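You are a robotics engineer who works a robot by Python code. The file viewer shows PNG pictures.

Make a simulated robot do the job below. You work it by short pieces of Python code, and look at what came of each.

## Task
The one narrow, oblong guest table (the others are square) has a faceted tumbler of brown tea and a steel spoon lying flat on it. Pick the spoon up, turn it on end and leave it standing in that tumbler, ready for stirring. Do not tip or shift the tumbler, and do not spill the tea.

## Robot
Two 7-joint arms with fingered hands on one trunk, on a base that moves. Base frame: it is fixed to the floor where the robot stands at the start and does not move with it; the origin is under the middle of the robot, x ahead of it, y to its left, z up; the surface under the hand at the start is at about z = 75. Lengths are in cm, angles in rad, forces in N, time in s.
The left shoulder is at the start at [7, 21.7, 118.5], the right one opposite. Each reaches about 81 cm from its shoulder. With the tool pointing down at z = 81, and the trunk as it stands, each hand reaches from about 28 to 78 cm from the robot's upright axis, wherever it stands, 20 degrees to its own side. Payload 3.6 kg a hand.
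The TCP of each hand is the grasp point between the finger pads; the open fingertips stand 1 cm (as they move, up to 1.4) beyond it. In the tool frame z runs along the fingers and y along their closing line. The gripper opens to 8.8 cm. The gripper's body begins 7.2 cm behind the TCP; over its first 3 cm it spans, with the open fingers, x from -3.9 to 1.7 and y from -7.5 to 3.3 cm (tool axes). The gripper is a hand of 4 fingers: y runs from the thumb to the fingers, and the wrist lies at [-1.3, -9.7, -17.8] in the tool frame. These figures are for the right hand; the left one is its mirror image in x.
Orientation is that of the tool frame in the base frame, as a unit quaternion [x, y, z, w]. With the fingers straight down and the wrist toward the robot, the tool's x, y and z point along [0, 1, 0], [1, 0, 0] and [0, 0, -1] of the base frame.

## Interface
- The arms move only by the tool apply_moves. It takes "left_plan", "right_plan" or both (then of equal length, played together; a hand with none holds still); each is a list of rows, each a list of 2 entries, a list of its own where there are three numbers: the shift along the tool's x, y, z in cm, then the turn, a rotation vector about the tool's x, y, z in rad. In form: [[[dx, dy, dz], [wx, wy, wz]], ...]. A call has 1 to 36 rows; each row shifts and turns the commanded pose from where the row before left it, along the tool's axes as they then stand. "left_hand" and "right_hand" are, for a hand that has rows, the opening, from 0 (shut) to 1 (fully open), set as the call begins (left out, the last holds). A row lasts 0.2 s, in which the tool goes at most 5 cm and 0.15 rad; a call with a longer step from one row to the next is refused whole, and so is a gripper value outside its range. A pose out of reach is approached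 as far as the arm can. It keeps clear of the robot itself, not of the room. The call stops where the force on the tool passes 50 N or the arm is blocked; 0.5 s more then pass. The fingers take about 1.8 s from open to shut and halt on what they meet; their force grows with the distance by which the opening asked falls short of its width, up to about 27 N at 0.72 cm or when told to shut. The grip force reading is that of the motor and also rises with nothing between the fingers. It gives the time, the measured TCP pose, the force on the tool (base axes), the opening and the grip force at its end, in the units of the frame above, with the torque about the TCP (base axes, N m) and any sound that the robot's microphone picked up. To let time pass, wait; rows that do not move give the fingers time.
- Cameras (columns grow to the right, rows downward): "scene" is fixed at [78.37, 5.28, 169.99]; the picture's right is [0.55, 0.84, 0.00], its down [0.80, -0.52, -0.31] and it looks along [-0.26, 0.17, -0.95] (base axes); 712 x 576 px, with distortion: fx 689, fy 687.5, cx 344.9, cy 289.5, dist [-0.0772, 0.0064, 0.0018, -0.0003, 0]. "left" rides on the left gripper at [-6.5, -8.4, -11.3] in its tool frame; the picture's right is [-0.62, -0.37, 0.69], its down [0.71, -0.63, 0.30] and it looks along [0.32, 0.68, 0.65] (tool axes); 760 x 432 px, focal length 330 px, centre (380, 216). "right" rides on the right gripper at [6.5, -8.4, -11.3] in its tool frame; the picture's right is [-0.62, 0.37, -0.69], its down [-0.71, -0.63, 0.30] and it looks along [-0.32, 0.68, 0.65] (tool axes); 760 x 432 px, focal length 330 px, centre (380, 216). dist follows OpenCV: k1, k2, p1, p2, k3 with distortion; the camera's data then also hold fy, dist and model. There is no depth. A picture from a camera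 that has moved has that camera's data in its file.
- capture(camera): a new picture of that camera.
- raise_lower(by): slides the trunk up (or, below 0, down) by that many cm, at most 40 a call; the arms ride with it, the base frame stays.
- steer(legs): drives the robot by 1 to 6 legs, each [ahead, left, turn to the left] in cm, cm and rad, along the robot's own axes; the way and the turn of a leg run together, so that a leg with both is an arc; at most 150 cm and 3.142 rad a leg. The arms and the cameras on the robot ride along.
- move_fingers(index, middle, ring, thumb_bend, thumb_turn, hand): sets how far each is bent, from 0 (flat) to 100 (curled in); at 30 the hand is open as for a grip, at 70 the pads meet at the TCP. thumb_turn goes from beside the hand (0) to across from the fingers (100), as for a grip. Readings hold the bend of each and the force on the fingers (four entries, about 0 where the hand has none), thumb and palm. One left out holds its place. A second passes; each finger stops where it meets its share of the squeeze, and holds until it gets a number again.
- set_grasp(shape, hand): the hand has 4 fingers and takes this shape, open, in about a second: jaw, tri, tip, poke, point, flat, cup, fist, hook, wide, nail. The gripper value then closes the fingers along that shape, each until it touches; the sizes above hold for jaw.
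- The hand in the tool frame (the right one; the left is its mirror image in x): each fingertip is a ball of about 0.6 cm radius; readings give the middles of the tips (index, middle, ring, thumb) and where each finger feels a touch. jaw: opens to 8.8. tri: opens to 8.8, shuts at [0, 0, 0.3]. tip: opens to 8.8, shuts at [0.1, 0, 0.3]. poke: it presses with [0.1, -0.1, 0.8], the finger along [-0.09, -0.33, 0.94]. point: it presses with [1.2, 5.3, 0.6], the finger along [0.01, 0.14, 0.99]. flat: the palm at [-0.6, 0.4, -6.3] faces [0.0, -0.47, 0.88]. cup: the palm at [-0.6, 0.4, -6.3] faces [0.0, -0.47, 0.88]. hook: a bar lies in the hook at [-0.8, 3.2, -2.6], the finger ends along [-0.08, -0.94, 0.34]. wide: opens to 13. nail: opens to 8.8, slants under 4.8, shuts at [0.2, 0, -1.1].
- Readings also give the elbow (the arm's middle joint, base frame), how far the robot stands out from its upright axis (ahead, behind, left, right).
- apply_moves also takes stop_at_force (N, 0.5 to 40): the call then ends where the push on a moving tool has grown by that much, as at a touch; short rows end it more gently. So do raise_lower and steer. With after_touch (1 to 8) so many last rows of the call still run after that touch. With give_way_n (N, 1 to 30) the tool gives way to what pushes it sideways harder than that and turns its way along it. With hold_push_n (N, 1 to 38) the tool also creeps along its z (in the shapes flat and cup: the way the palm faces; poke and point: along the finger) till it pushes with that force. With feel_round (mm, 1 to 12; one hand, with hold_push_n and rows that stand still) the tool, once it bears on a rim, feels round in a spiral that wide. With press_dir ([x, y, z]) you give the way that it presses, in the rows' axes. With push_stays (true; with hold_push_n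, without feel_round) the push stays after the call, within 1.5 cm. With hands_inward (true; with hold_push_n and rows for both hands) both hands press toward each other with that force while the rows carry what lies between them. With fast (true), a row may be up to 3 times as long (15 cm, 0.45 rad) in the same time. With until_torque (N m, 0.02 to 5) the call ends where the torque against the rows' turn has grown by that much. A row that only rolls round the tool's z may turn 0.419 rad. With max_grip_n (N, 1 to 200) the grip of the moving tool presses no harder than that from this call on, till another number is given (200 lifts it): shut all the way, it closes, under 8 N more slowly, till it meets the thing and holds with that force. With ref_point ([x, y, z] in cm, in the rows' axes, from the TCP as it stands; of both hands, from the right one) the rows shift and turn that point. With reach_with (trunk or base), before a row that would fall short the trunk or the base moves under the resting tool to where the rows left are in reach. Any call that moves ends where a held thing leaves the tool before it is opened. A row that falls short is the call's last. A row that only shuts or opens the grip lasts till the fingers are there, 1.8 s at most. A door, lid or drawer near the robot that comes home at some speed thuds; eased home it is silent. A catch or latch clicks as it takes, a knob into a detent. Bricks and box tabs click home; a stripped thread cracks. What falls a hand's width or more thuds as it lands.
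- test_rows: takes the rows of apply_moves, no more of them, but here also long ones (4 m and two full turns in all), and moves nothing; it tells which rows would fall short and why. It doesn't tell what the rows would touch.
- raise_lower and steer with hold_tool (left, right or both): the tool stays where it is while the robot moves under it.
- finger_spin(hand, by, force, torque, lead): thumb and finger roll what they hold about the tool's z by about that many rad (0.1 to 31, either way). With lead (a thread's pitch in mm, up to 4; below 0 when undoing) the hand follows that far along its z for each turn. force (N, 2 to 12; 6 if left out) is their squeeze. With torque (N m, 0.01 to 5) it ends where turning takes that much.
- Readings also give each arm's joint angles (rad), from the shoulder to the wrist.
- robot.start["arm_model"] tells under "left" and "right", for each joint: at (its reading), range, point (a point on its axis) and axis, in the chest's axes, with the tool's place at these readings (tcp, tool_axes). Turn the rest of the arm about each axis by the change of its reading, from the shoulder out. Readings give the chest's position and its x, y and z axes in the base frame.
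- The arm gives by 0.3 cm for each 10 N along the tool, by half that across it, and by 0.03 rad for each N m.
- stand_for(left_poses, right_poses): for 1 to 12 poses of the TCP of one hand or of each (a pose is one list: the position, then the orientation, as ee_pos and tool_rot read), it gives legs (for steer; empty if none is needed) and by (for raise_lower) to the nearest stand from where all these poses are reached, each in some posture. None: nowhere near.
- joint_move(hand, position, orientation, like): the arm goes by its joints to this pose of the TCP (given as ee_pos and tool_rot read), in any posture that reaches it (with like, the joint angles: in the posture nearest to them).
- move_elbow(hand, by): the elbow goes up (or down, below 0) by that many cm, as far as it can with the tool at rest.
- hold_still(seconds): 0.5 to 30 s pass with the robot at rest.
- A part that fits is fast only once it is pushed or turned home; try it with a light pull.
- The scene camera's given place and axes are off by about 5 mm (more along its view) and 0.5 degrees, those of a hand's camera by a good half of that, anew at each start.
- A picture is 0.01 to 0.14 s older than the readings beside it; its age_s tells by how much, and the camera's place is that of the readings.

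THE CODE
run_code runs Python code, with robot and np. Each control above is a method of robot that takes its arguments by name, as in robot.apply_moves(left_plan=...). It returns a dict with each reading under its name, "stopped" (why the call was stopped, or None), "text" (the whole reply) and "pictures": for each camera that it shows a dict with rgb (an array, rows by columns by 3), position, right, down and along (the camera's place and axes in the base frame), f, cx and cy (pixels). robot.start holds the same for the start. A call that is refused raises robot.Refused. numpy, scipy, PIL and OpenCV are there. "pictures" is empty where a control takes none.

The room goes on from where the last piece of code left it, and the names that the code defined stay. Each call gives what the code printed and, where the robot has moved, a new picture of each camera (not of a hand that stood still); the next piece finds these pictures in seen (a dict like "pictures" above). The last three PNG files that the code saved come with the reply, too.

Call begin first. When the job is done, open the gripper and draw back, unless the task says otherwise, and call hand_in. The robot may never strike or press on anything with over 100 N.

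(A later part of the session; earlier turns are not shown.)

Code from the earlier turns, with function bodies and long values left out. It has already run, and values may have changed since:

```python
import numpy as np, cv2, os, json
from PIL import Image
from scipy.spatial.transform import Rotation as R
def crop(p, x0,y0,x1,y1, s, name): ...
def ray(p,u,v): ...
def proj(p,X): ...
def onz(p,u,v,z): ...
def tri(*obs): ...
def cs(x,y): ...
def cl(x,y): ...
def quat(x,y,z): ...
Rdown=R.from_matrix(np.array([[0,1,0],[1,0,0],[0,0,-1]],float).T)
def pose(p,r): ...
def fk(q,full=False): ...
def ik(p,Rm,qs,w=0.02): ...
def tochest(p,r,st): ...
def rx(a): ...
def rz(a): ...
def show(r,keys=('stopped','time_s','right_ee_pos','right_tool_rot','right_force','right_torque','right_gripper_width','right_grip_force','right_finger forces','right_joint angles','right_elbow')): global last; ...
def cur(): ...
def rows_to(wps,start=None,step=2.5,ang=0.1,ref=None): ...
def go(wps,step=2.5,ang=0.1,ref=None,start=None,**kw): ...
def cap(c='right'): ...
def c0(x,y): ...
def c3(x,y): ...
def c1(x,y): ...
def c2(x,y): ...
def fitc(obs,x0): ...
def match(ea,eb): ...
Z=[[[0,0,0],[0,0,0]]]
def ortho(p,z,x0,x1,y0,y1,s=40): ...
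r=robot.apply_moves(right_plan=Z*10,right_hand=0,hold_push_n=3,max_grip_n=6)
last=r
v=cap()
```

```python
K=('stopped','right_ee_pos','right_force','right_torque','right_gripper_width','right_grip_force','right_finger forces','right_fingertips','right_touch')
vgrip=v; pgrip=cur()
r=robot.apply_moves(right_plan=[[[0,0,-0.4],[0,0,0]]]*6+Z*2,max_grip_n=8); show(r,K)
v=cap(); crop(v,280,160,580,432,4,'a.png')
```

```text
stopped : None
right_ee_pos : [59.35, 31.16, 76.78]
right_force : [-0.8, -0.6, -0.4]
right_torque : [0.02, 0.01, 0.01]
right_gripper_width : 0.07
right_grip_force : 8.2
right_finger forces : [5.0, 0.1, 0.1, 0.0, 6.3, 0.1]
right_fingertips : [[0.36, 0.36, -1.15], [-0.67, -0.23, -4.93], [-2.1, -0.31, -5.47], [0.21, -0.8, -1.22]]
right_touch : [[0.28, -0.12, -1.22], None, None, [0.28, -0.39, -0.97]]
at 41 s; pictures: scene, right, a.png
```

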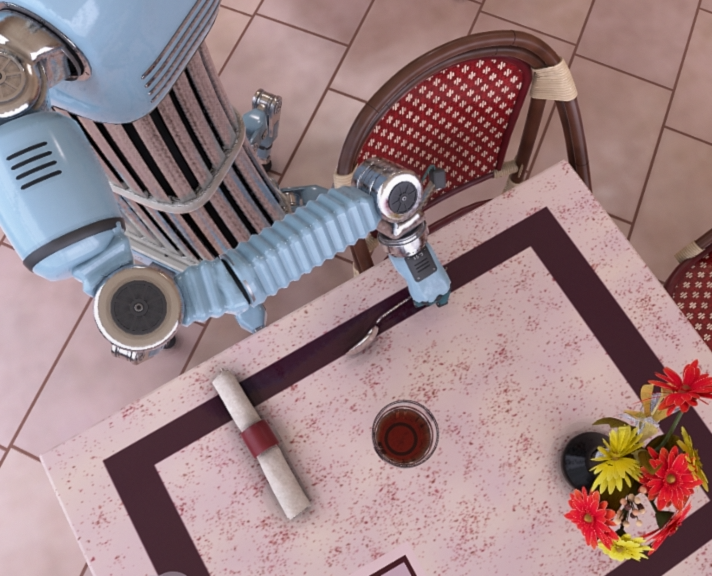

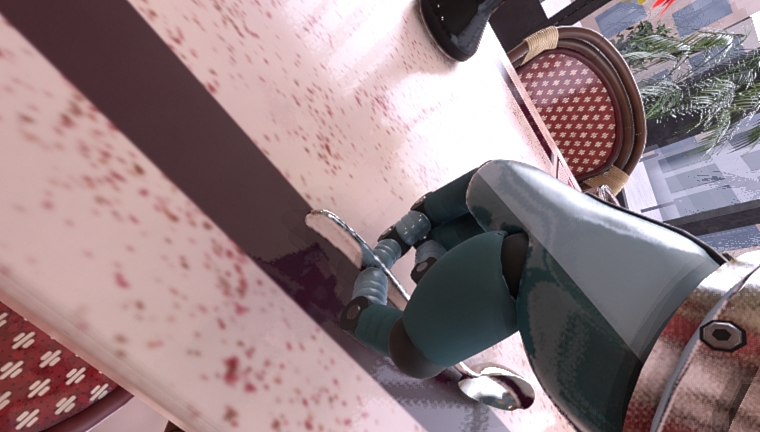

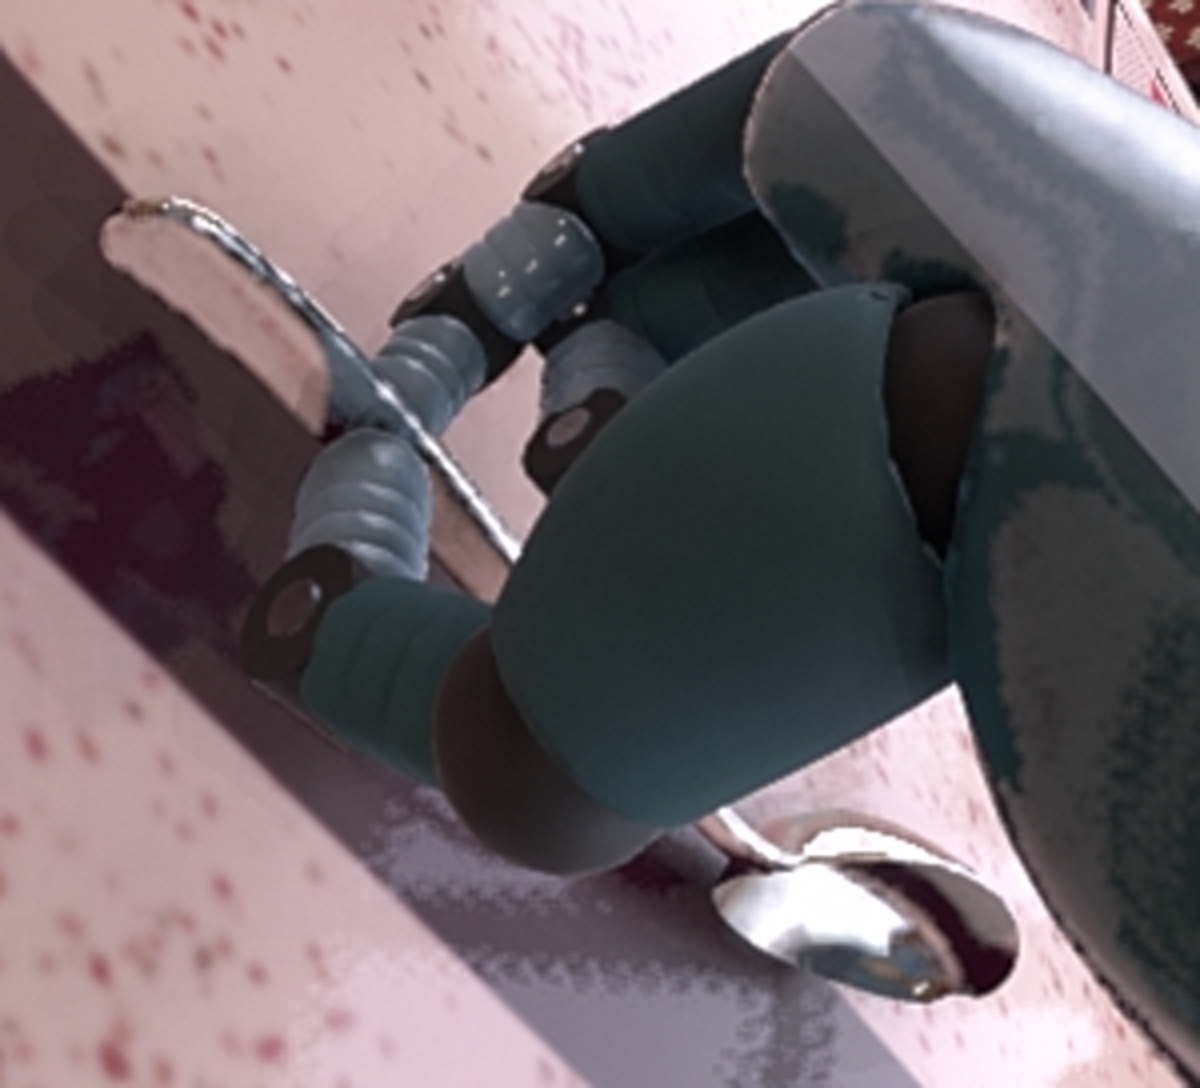

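```python
vh1=v
r=robot.apply_moves(right_plan=Z*4,right_hand=0,max_grip_n=13); show(r,K)
vh2=cap()
r=robot.apply_moves(right_plan=[[[0,0,-0.4],[0,0,0]]]*5+Z*2); show(r,K)
vh3=cap(); sc=cap('scene')
Image.fromarray(np.hstack([cv2.resize(x['rgb'][180:432,290:560],None,fx=2,fy=2,interpolation=cv2.INTER_CUBIC) for x in (vh1,vh2,vh3)])).save('a.png')
crop(sc,320,250,470,380,6,'b.png')
```

```text
stopped : None
right_ee_pos : [59.34, 31.18, 76.77]
right_force : [0.5, -0.8, 0.1]
right_torque : [-0.02, -0.01, 0.0]
right_gripper_width : 0.0
right_grip_force : 13.0
right_finger forces : [10.3, 0.0, 0.1, 0.1, 12.5, 0.1]
right_fingertips : [[0.41, 0.21, -1.14], [-0.67, -0.23, -4.93], [-2.1, -0.31, -5.47], [0.21, -0.8, -1.22]]
right_touch : [[0.34, -0.13, -1.15], None, None, [0.32, -0.42, -1.03]]
stopped : None
right_ee_pos : [59.53, 31.04, 78.65]
right_force : [0.4, -1.0, -0.1]
right_torque : [0.01, 0.01, -0.04]
right_gripper_width : 0.0
right_grip_force : 13.1
right_finger forces : [10.5, 0.0, 0.1, 0.0, 13.4, 0.1]
right_fingertips : [[0.41, 0.21, -1.14], [-0.67, -0.23, -4.93], [-2.1, -0.31, -5.47], [0.21, -0.8, -1.22]]
right_touch : [[0.31, -0.1, -1.04], None, None, [0.17, -0.44, -1.01]]
at 44 s; pictures: scene, right, a.png, b.png
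```

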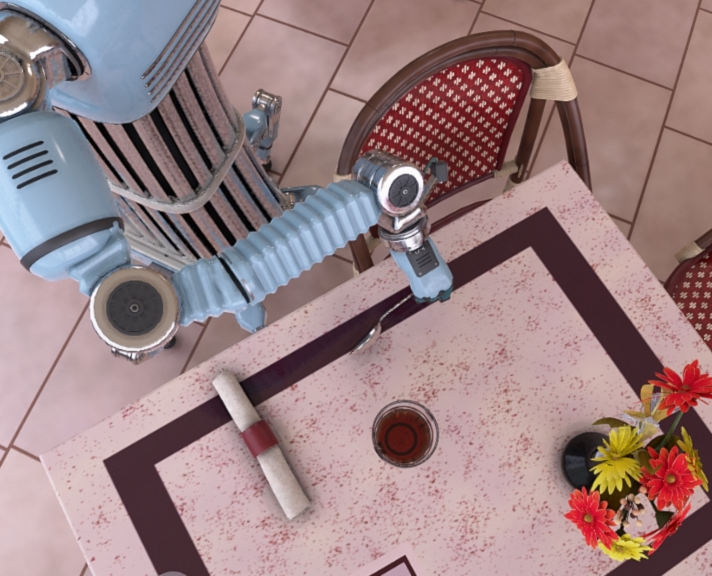

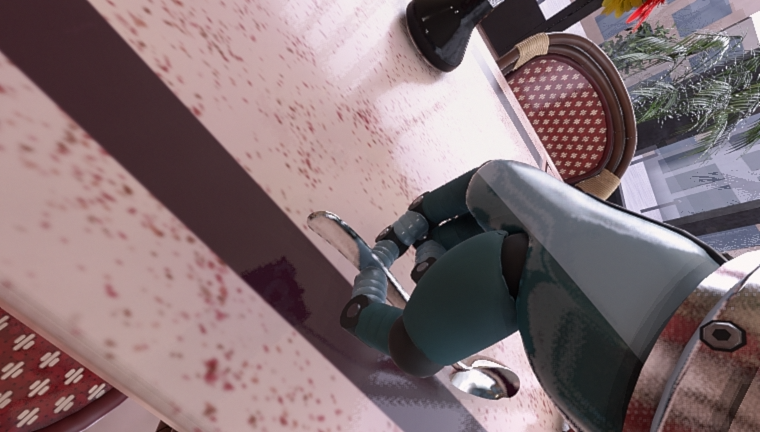

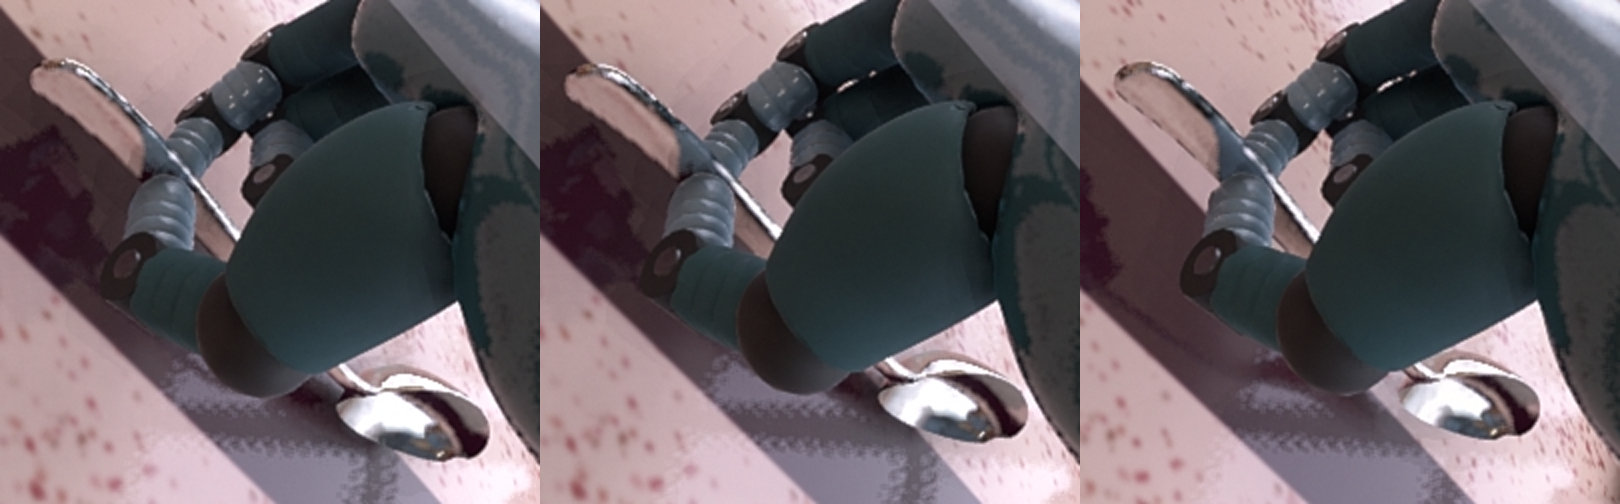

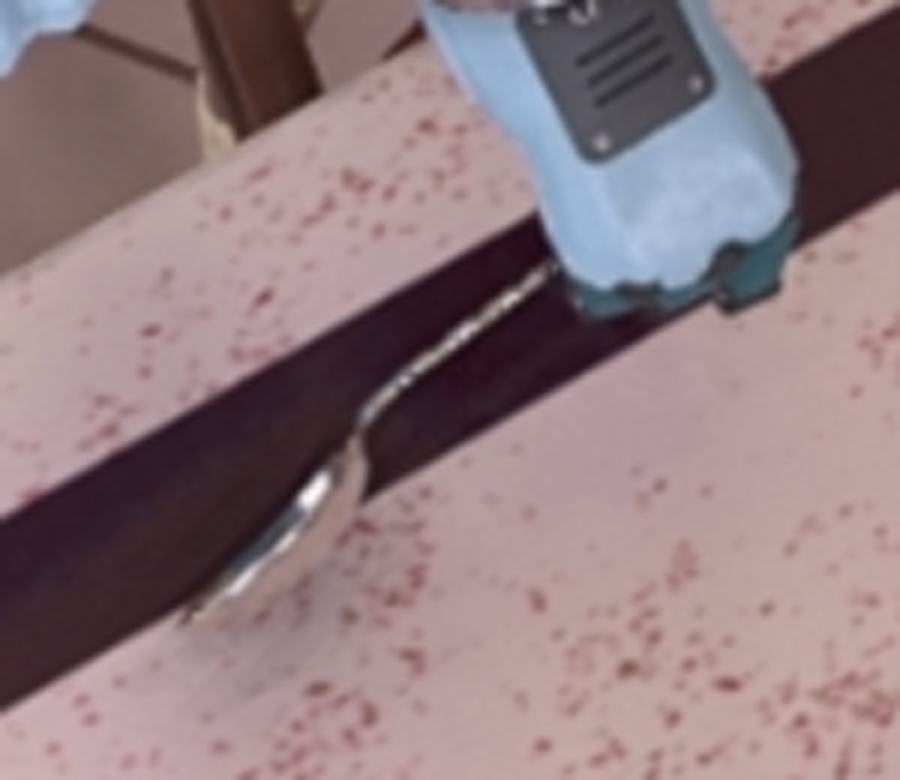

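```python
pin=np.array([0.3,-0.3,-1.1])
p,rr=cur(); P=p+rr.apply(pin); print(P)
e0=np.arcsin((P[2]-77.1)/11.7); yb=P[1]-11.7*np.cos(e0); print(e0,yb)
def arc(t):
    e=e0+(np.pi/2-e0)*t
    zc=75+np.hypot(3.1*np.sin(e),2.05*np.cos(e))+0.7*t
    Q=rx(1.1*t)*Rdown
    return np.array([P[0],yb+11.7*np.cos(e),zc+11.7*np.sin(e)])-Q.apply(pin),Q
wps=[arc(t) for t in np.linspace(0,1,25)[1:]]
print(robot.test_rows(right_plan=rows_to(wps))['text'])
r=go(wps[:12]); show(r,K[6:]); v=cap()
```

```text
[59.22802421 31.33490849 79.75083587]
0.22855174528055855 19.939160635575604
every row is in reach
right fingertips at the last pose, as now bent (base frame): [[59.6, 20.1, 90.7], [59.2, 16.2, 91.5], [59.1, 15.0, 90.5], [58.6, 19.9, 90.6]]
stopped : None
time_s : 46.6
right_ee_pos : [59.2, 27.62, 86.24]
right_tool_rot : [0.681, 0.68, 0.19, -0.192]
right_force : [-0.2, 0.0, -0.2]
right_torque : [0.04, 0.03, 0.03]
right_gripper_width : 0.0
right_grip_force : 12.4
right_finger forces : [10.5, 0.0, 0.1, 0.0, 13.1, 0.0]
right_joint angles : [1.094, 1.065, -1.262, 2.114, -2.534, 1.15, -1.241]
right_elbow : [46.61, -15.05, 100.81]
right_finger forces : [10.5, 0.0, 0.1, 0.0, 13.1, 0.0]
right_fingertips : [[0.41, 0.21, -1.14], [-0.67, -0.23, -4.93], [-2.1, -0.31, -5.47], [0.21, -0.8, -1.22]]
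right_touch : [[0.32, -0.06, -1.14], None, None, [0.2, -0.4, -1.02]]
at 47 s; pictures: scene, right
```

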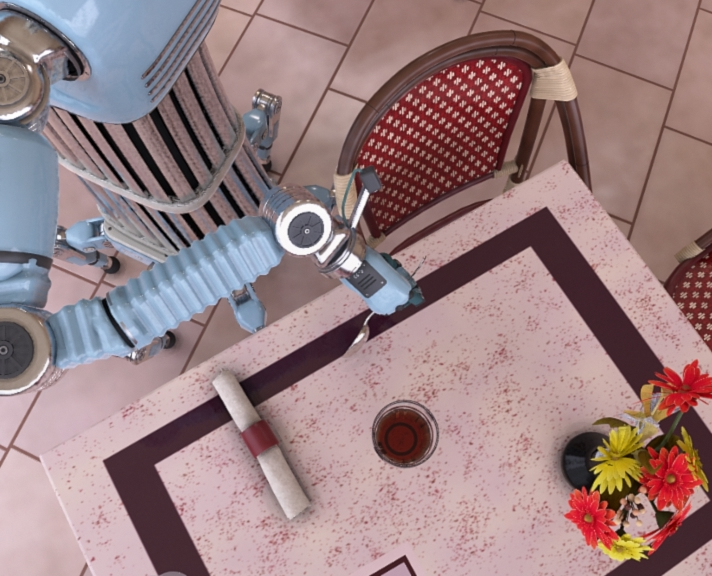

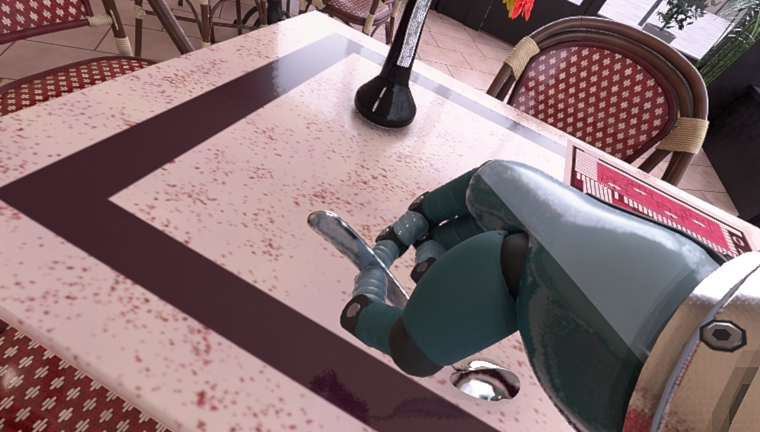

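```python
Qv=rx(1.3)*Rdown
wps=[(np.array([59.3,21.0,92.3])-Qv.apply(pin),Qv)]
wps0=[(arc(0.75)[0]+[0,0,1.0],rx(0.92)*Rdown)]
print(robot.test_rows(right_plan=rows_to(wps0+wps,step=1.2,ang=0.06))['text'])
r=go(wps0+wps,step=1.2,ang=0.06); show(r,K[6:]); v=cap(); sc=cap('scene')
crop(sc,280,230,470,400,5,'b.png')
```

```text
every row is in reach
right fingertips at the last pose, as now bent (base frame): [[60.0, 21.0, 92.4], [59.6, 17.1, 92.4], [59.5, 16.1, 91.2], [59.0, 20.9, 92.3]]
stopped : None
time_s : 50.0
right_ee_pos : [59.97, 22.02, 91.82]
right_tool_rot : [0.564, 0.563, 0.43, -0.425]
right_force : [0.4, -0.4, 0.3]
right_torque : [0.02, 0.04, -0.01]
right_gripper_width : 0.0
right_grip_force : 13.0
right_finger forces : [11.2, 0.0, 0.0, 0.0, 12.8, 0.1]
right_joint angles : [-0.229, 1.115, -0.047, 2.25, -2.866, 0.382, -0.951]
right_elbow : [35.25, -24.28, 94.62]
right_finger forces : [11.2, 0.0, 0.0, 0.0, 12.8, 0.1]
right_fingertips : [[0.41, 0.21, -1.14], [-0.67, -0.23, -4.93], [-2.1, -0.31, -5.47], [0.33, -0.82, -1.14]]
right_touch : [[0.35, -0.05, -1.1], None, None, [0.28, -0.35, -1.05]]
at 50 s; pictures: scene, right, b.png
```

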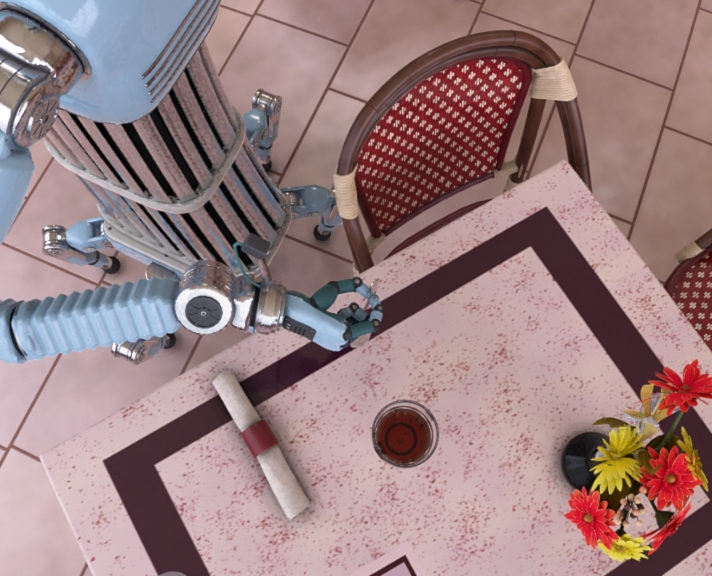

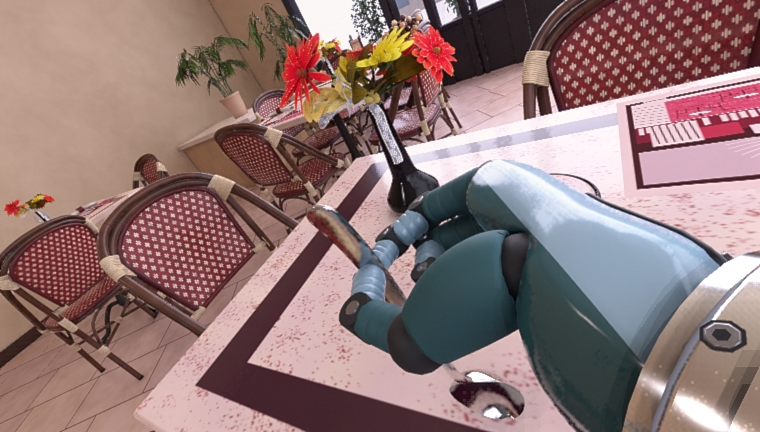

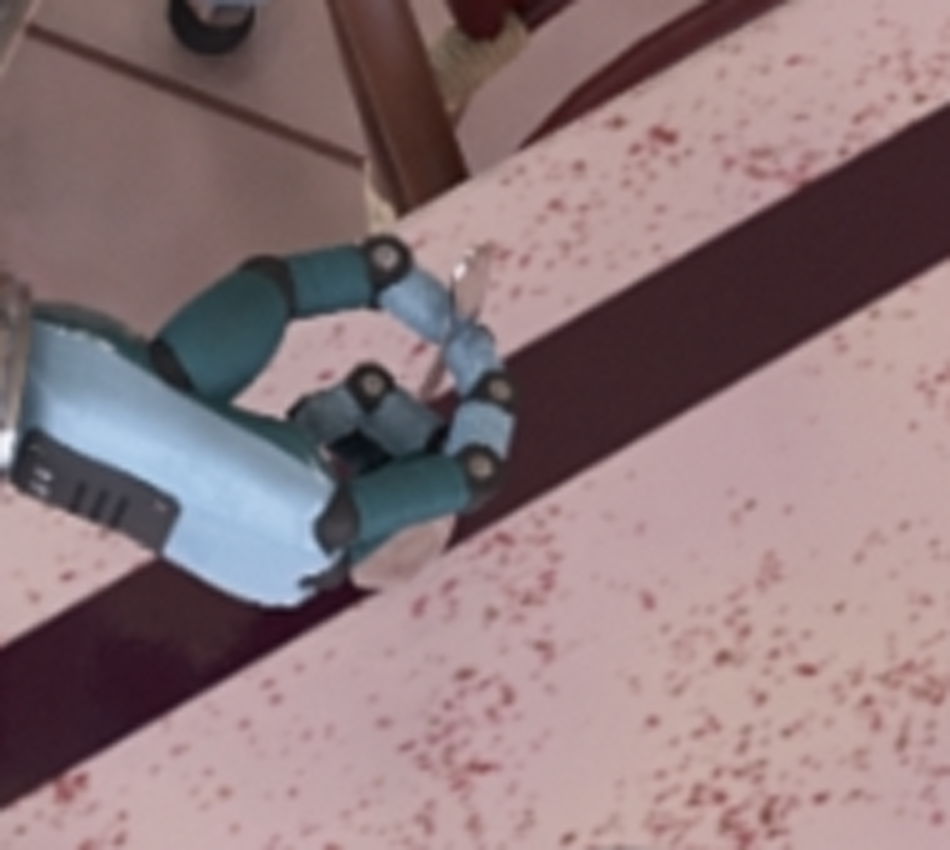

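```python
p,rr=cur()
r=go([(np.array([64,20,102.5]),Qv)],step=1.5)
lp,lr=np.array(last['left_ee_pos']),R.from_quat(last['left_tool_rot'])
Ql=rz(np.radians(-40))*R.from_rotvec([0,-np.radians(36),0])*Rdown
C=np.array([44,47,101.]); Pl=C-Ql.apply([-6.5,-8.4,-11.3]); print(Pl)
rowsL=rows_to([(Pl,Ql)],start=(lp,lr),step=3,ang=0.1)
t=robot.test_rows(left_plan=rowsL)['text']; print(t)
if 'every row' in t:
    r=robot.apply_moves(left_plan=rowsL); show(r,('stopped','left_ee_pos','left_elbow','left_force','right_ee_pos','right_finger forces'))
```

```text
stopped : None
time_s : 52.3
right_ee_pos : [64.13, 19.96, 102.42]
right_tool_rot : [0.56, 0.565, 0.427, -0.428]
right_force : [0.0, -0.2, -1.1]
right_torque : [-0.02, -0.02, -0.04]
right_gripper_width : 0.0
right_grip_force : 13.1
right_finger forces : [11.2, 0.0, 0.0, 0.0, 12.8, 0.0]
right_joint angles : [-0.18, 1.379, 0.208, 2.197, -2.279, 0.407, -1.161]
right_elbow : [38.07, -25.42, 102.1]
[58.47200721 43.34169147 96.79550408]
every row is in reach
left fingertips at the last pose, as now bent (base frame): [[61.3, 40.4, 99.6], [62.3, 41.4, 99.6], [63.1, 42.6, 99.9], [55.4, 46.0, 93.9]]
stopped : None
left_ee_pos : [58.41, 43.43, 97.05]
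left_elbow : [15.44, 52.26, 93.65]
left_force : [0.0, 0.1, -0.6]
right_ee_pos : [63.93, 19.93, 102.48]
right_finger forces : [11.3, 0.1, 0.0, 0.0, 12.7, 0.0]
at 56 s; pictures: scene, right, left
```

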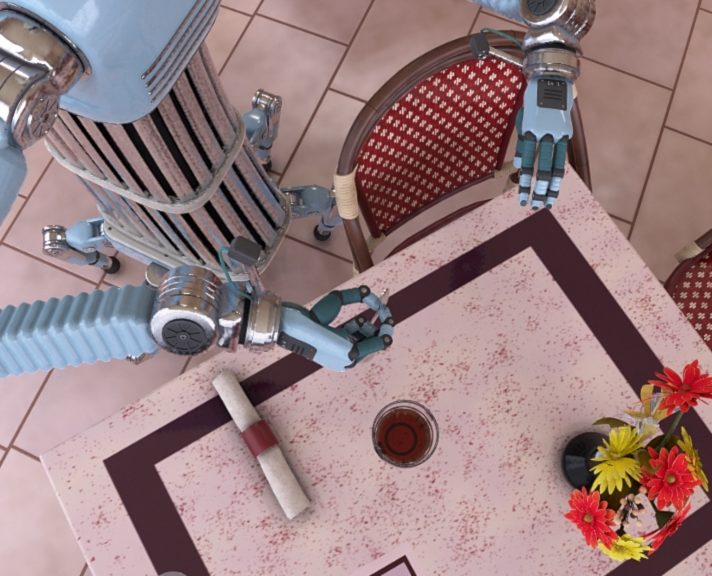

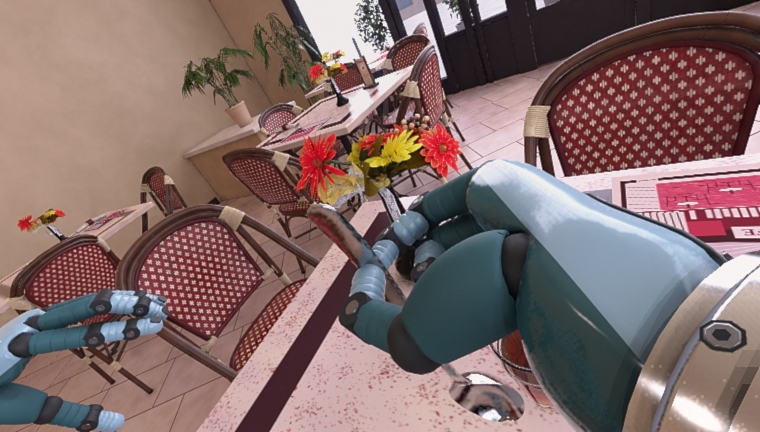

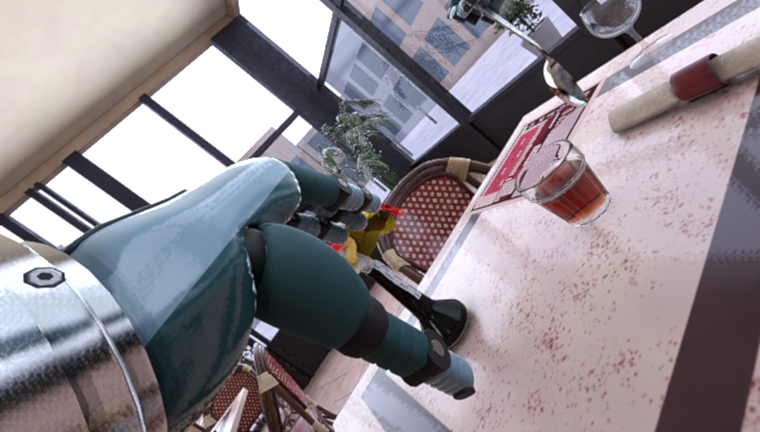

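```python
vl,vr=seen['left'],seen['right']
crop(vl,450,0,640,240,5,'a.png'); crop(vr,420,330,570,432,6,'b.png')
print(tri((vl,585,104),(vr,518,417)), tri((vl,548,57),(vr,462,376)))
print(fitc([(vl,u,v) for u,v in [(566,141),(571,146),(560,165),(540,186),(523,197),(518,192),(528,171),(547,151)]],[74.6,16.5,84.5,4]))
```

```text
(array([65.26, 16.22, 88.34]), [0.09, 0.09]) (array([63.85, 17.56, 94.76]), [0.17, 0.17])
(array([ 44.01,  47.09, 101.41,   0.  ]), np.float64(0.0))
at 56 s; pictures: a.png, b.png
```

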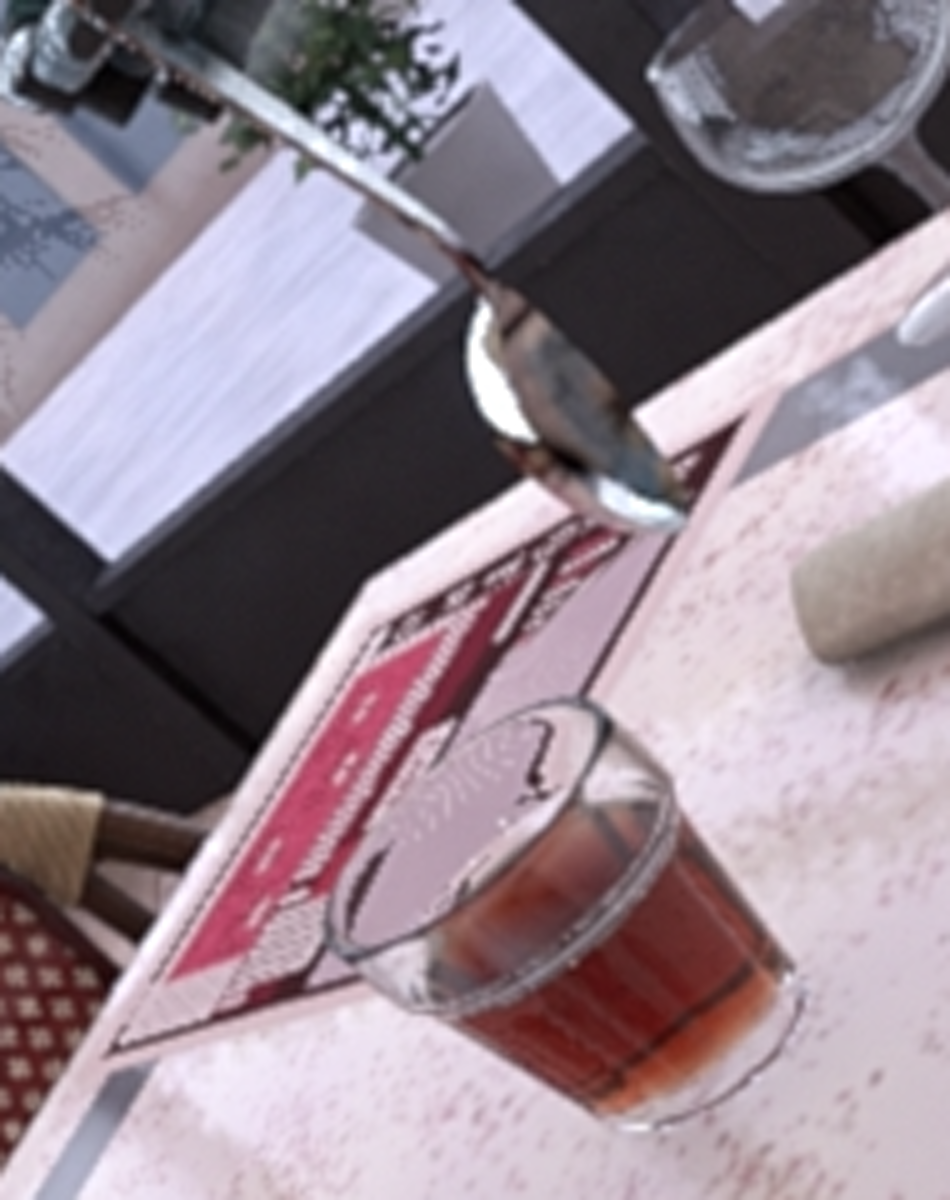

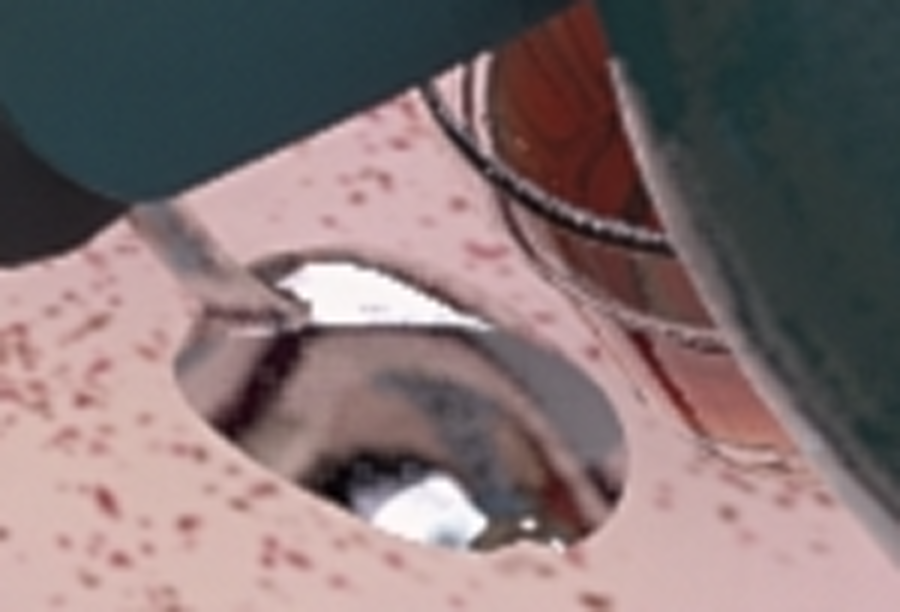

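```python
p,rr=cur()
tipW=np.array(tri((vl,586.5,103.5),(vr,517,419))[0]); print(tipW)
tipT=rr.inv().apply(tipW-p); print(tipT, np.linalg.norm(tipT-pin))
d=(pin-tipT); d/=np.linalg.norm(d)
# hand pose in which the line tip->pinch is plumb, pinch axis about along base x
ex=d; ey=np.array([0,1.,0])-ex*ex[1]; ey/=np.linalg.norm(ey); ez=np.cross(ex,ey)
Qp=R.from_matrix(np.array([[0,0,1],[1,0,0],[0,1,0]],float).T@np.array([ex,ey,ez]))
print(Qp.as_matrix().round(2))
G=np.array([74.5,16.55])
def sp(tip,lean):
    Q=R.from_rotvec([0,lean,0])*Qp
    return np.array(tip,float)-Q.apply(tipT),Q
w1=[sp([68,16.5,88.5],0),sp([74.2,16.55,86.5],0.05)]
w2=[sp([74.0,16.55,79],0.15),sp([73.9,16.55,76.2],0.47)]
print(robot.test_rows(right_plan=rows_to(w1+w2,ref=tipT))['text'])
r=go(w1,step=1.2,ang=0.05,ref=tipT)
def overlay(name='a.png'):
    global vl,vr,sc
    vl,vr,sc=cap('left'),cap('right'),cap('scene'); p,rr=cur(); out=[]
    th=np.linspace(0,2*np.pi,40); circ=np.stack([G[0]+3.96*np.cos(th),G[1]+3.96*np.sin(th),np.full(40,84.55)],1)
    for v,(x0,y0,x1,y1,s) in ((vl,(440,50,630,240,4)),(vr,(400,280,552,432,5)),(sc,(340,360,492,512,5))):
        im=cv2.resize(v['rgb'][y0:y1,x0:x1],None,fx=s,fy=s,interpolation=cv2.INTER_CUBIC)
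        for X,c,k in [(x,(0,255,0),1) for x in circ]+[(p+rr.apply(tipT),(0,255,255),4),([*G,84.55],(0,255,0),3),([*G,76],(255,255,0),3)]:
            u,w=proj(v,X)[0]; cv2.circle(im,(int((u-x0+.5)*s),int((w-y0+.5)*s)),k,c,-1)
        out.append(im)
    Image.fromarray(np.hstack(out[:2])).save(name); Image.fromarray(out[2]).save('s_'+name)
    print('tip',(p+rr.apply(tipT)).round(2))
overlay()
```

```text
[65.12 16.27 88.33]
[-14.61884891   1.12156602   0.25602011] 15.047647430401918
[[ 0.09  1.   -0.01]
 [ 0.09 -0.    1.  ]
 [ 0.99 -0.09 -0.09]]
every row is in reach
right fingertips at the last pose, as now bent (base frame): [[81.1, 16.6, 89.3], [80.3, 12.7, 88.9], [79.5, 12.0, 87.8], [80.3, 16.6, 89.7]]
stopped : None
time_s : 58.4
right_ee_pos : [75.06, 17.69, 100.71]
right_tool_rot : [0.557, 0.484, 0.434, -0.516]
right_force : [0.7, -0.4, 0.0]
right_torque : [0.02, 0.01, -0.02]
right_gripper_width : 0.0
right_grip_force : 13.3
right_finger forces : [11.2, 0.1, 0.0, 0.0, 12.7, 0.0]
right_joint angles : [0.482, 1.267, -0.44, 1.717, -1.405, 0.288, -1.932]
right_elbow : [41.76, -21.94, 100.33]
tip [73.91 16.61 86.13]
at 58 s; pictures: scene, right, a.png, s_a.png
```

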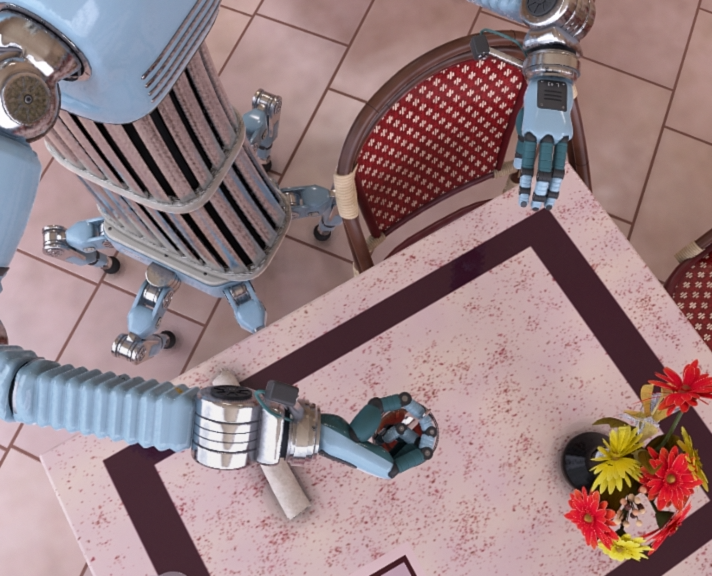

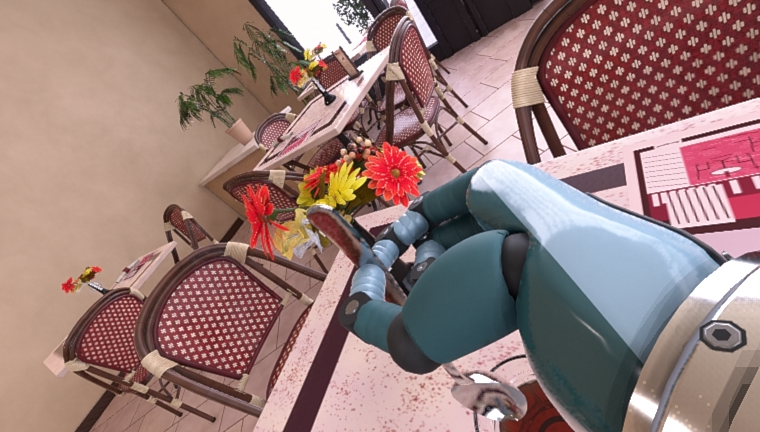

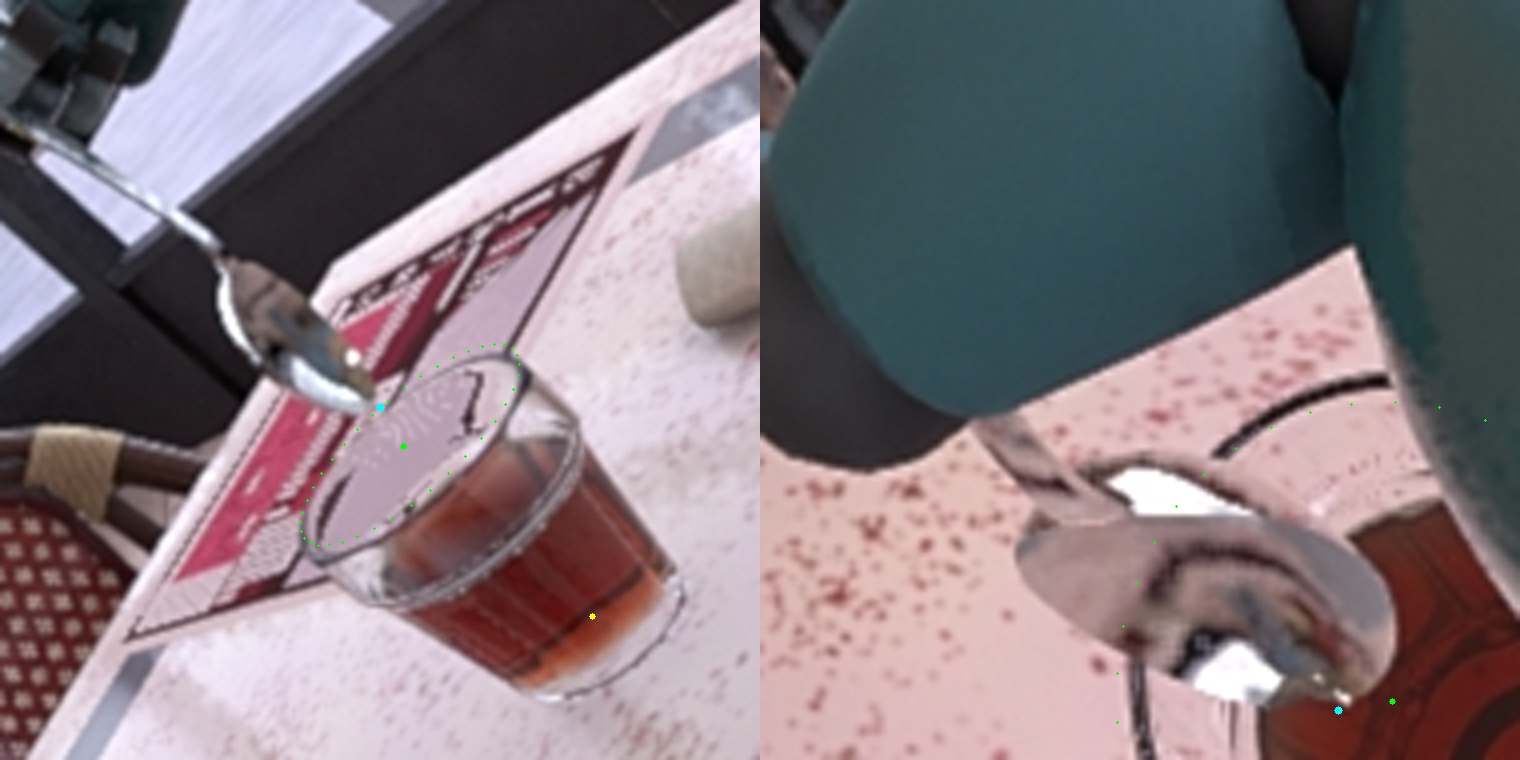

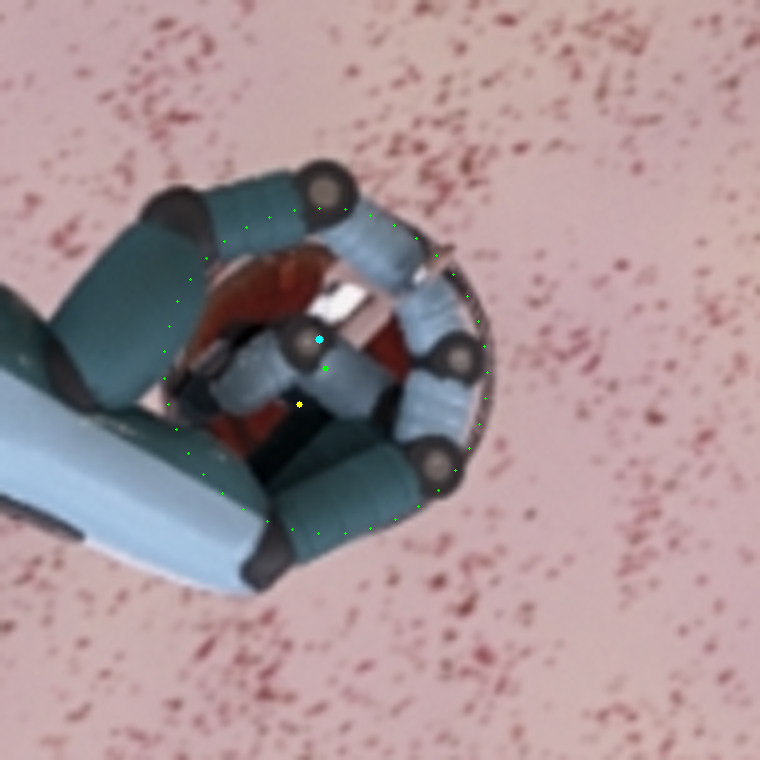

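```python
def ol(x,y): return (vl,440+x/4-.5,50+y/4-.5)
def orr(x,y): return (vr,400+(x-760)/5-.5,280+y/5-.5)
obs=[ol(*q) for q in [(500,355),(525,385),(500,430),(450,478),(400,520),(340,555),(310,556),(302,535),(470,361)]]+[orr(*q) for q in [(1222,448),(1280,402),(1340,383),(1385,380),(1135,670),(1142,740)]]
print('rim',fitc(obs,[74.5,16.5,84.5,4]))
tw=tri(ol(378,406),orr(1340,703)); print('tip',tw)
p,rr=cur(); tipT=rr.inv().apply(tw[0]-p); print(tipT)
```

```text
rim (array([74.95, 16.41, 84.17,  4.05]), np.float64(0.25))
tip (array([73.98, 16.57, 86.19]), [0.0, 0.0])
[-14.5539354    1.1792946    0.20839501]
at 58 s; pictures: none, as the robot has not moved
```

```python
G=np.array([74.7,16.5]); az=0.15
lax=np.array([-np.sin(az),np.cos(az),0])
def sp(tip,lean):
    Q=R.from_rotvec(lax*lean)*Qp
    return np.array(tip,float)-Q.apply(tipT),Q
r=go([sp([74.5,16.45,84],0.08),sp([74.5,16.45,78.3],0.25)],step=0.45,ang=0.03,ref=tipT,stop_at_force=2.5)
overlay()
```

```text
stopped : None
time_s : 63.1
right_ee_pos : [78.37, 17.93, 92.45]
right_tool_rot : [0.604, 0.442, 0.375, -0.546]
right_force : [0.2, 0.1, 0.2]
right_torque : [-0.01, -0.01, -0.04]
right_gripper_width : 0.0
right_grip_force : 13.1
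right_finger forces : [11.4, 0.0, 0.1, 0.0, 12.9, 0.0]
right_joint angles : [0.536, 1.075, -0.496, 1.477, -1.354, 0.44, -2.051]
right_elbow : [42.86, -18.46, 96.06]
tip [74.71 16.31 78.41]
at 63 s; pictures: scene, right, a.png, s_a.png
```

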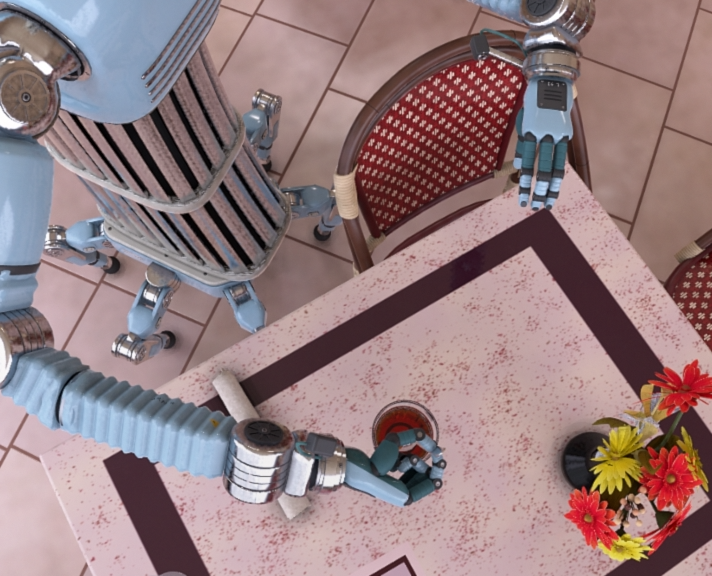

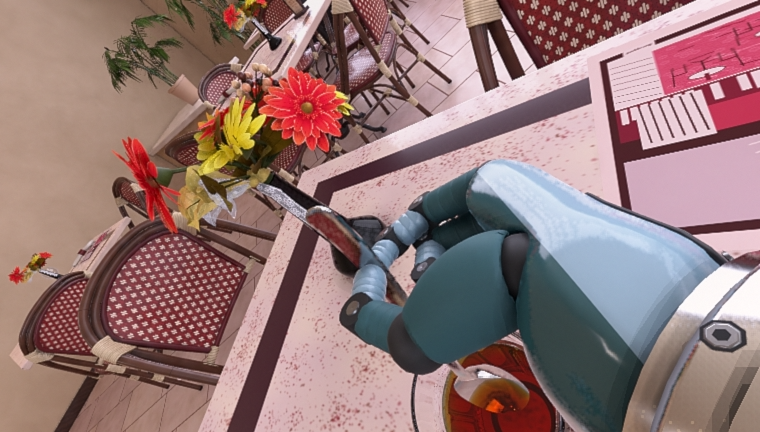

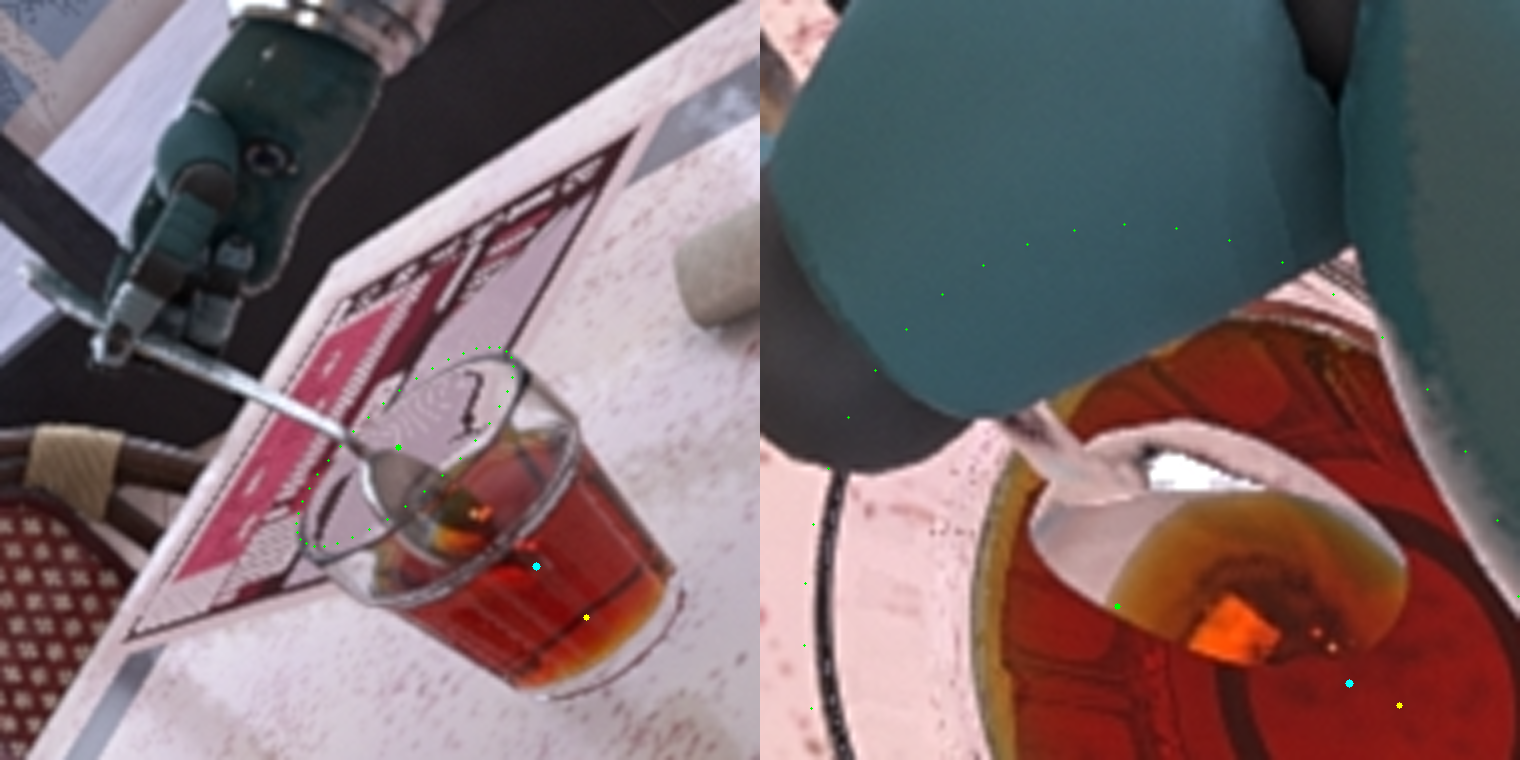

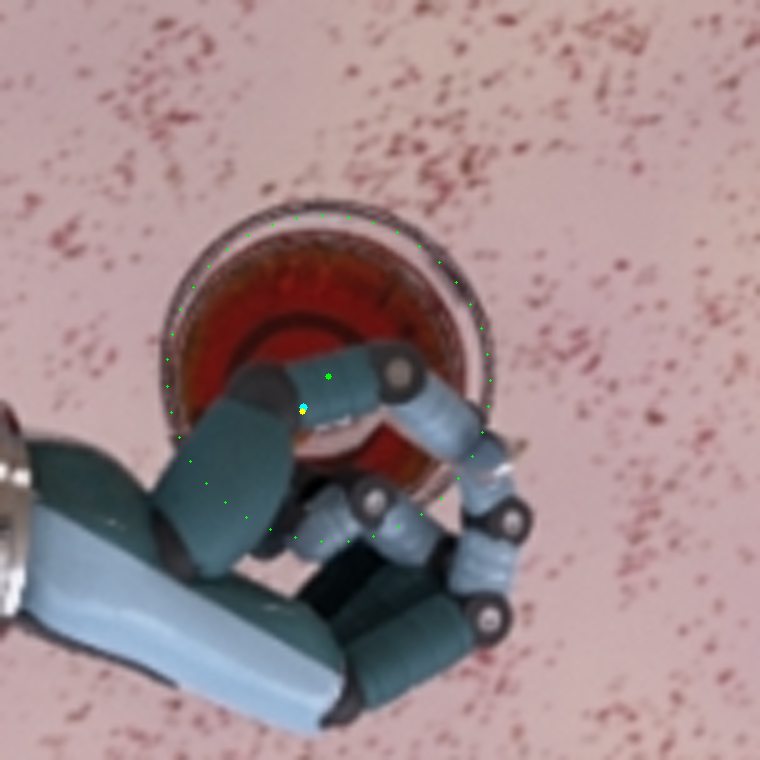

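```python
base=robot.hold_still(seconds=1); print(base['right_mean force'])
r=go([sp([74.4,16.45,77.2],0.38)],step=0.3,ang=0.02,ref=tipT,stop_at_force=2.5)
p,rr=cur(); print((p+rr.apply(tipT)).round(2))
if r['stopped'] is None:
    dn=rr.inv().apply([0,0,-0.1]).tolist()
    r=robot.apply_moves(right_plan=[[dn,[0,0,0]]]*20,stop_at_force=1.5); show(r); show(r,K[6:])
h=robot.hold_still(seconds=1); print(h['right_mean force']); last=h
overlay()
```

```text
[0.17, 0.09, -0.26]
stopped : None
time_s : 66.2
right_ee_pos : [80.02, 18.48, 90.62]
right_tool_rot : [0.633, 0.411, 0.324, -0.571]
right_force : [-0.5, -0.1, -1.4]
right_torque : [0.0, -0.01, 0.0]
right_gripper_width : 0.0
right_grip_force : 13.2
right_finger forces : [11.6, 0.0, 0.0, 0.0, 13.1, 0.0]
right_joint angles : [0.653, 0.998, -0.557, 1.33, -1.372, 0.585, -2.002]
right_elbow : [44.12, -15.96, 96.19]
[74.47 16.49 77.26]
stopped : None
time_s : 70.6
right_ee_pos : [80.07, 18.31, 88.57]
right_tool_rot : [0.633, 0.41, 0.325, -0.571]
right_force : [-0.3, 0.2, -0.3]
right_torque : [0.01, 0.0, -0.01]
right_gripper_width : 0.0
right_grip_force : 13.2
right_finger forces : [11.7, 0.0, 0.0, 0.0, 12.5, 0.1]
right_joint angles : [0.621, 0.97, -0.545, 1.297, -1.344, 0.571, -2.072]
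right_elbow : [44.06, -15.31, 95.07]
right_finger forces : [11.7, 0.0, 0.0, 0.0, 12.5, 0.1]
right_fingertips : [[0.41, 0.21, -1.14], [-0.67, -0.23, -4.93], [-2.1, -0.31, -5.47], [0.43, -0.68, -1.22]]
right_touch : [[0.42, -0.06, -1.12], None, None, [0.44, -0.43, -1.13]]
[0.15, -0.2, 0.13]
tip [74.52 16.31 75.2 ]
at 72 s; pictures: scene, right, a.png, s_a.png
```

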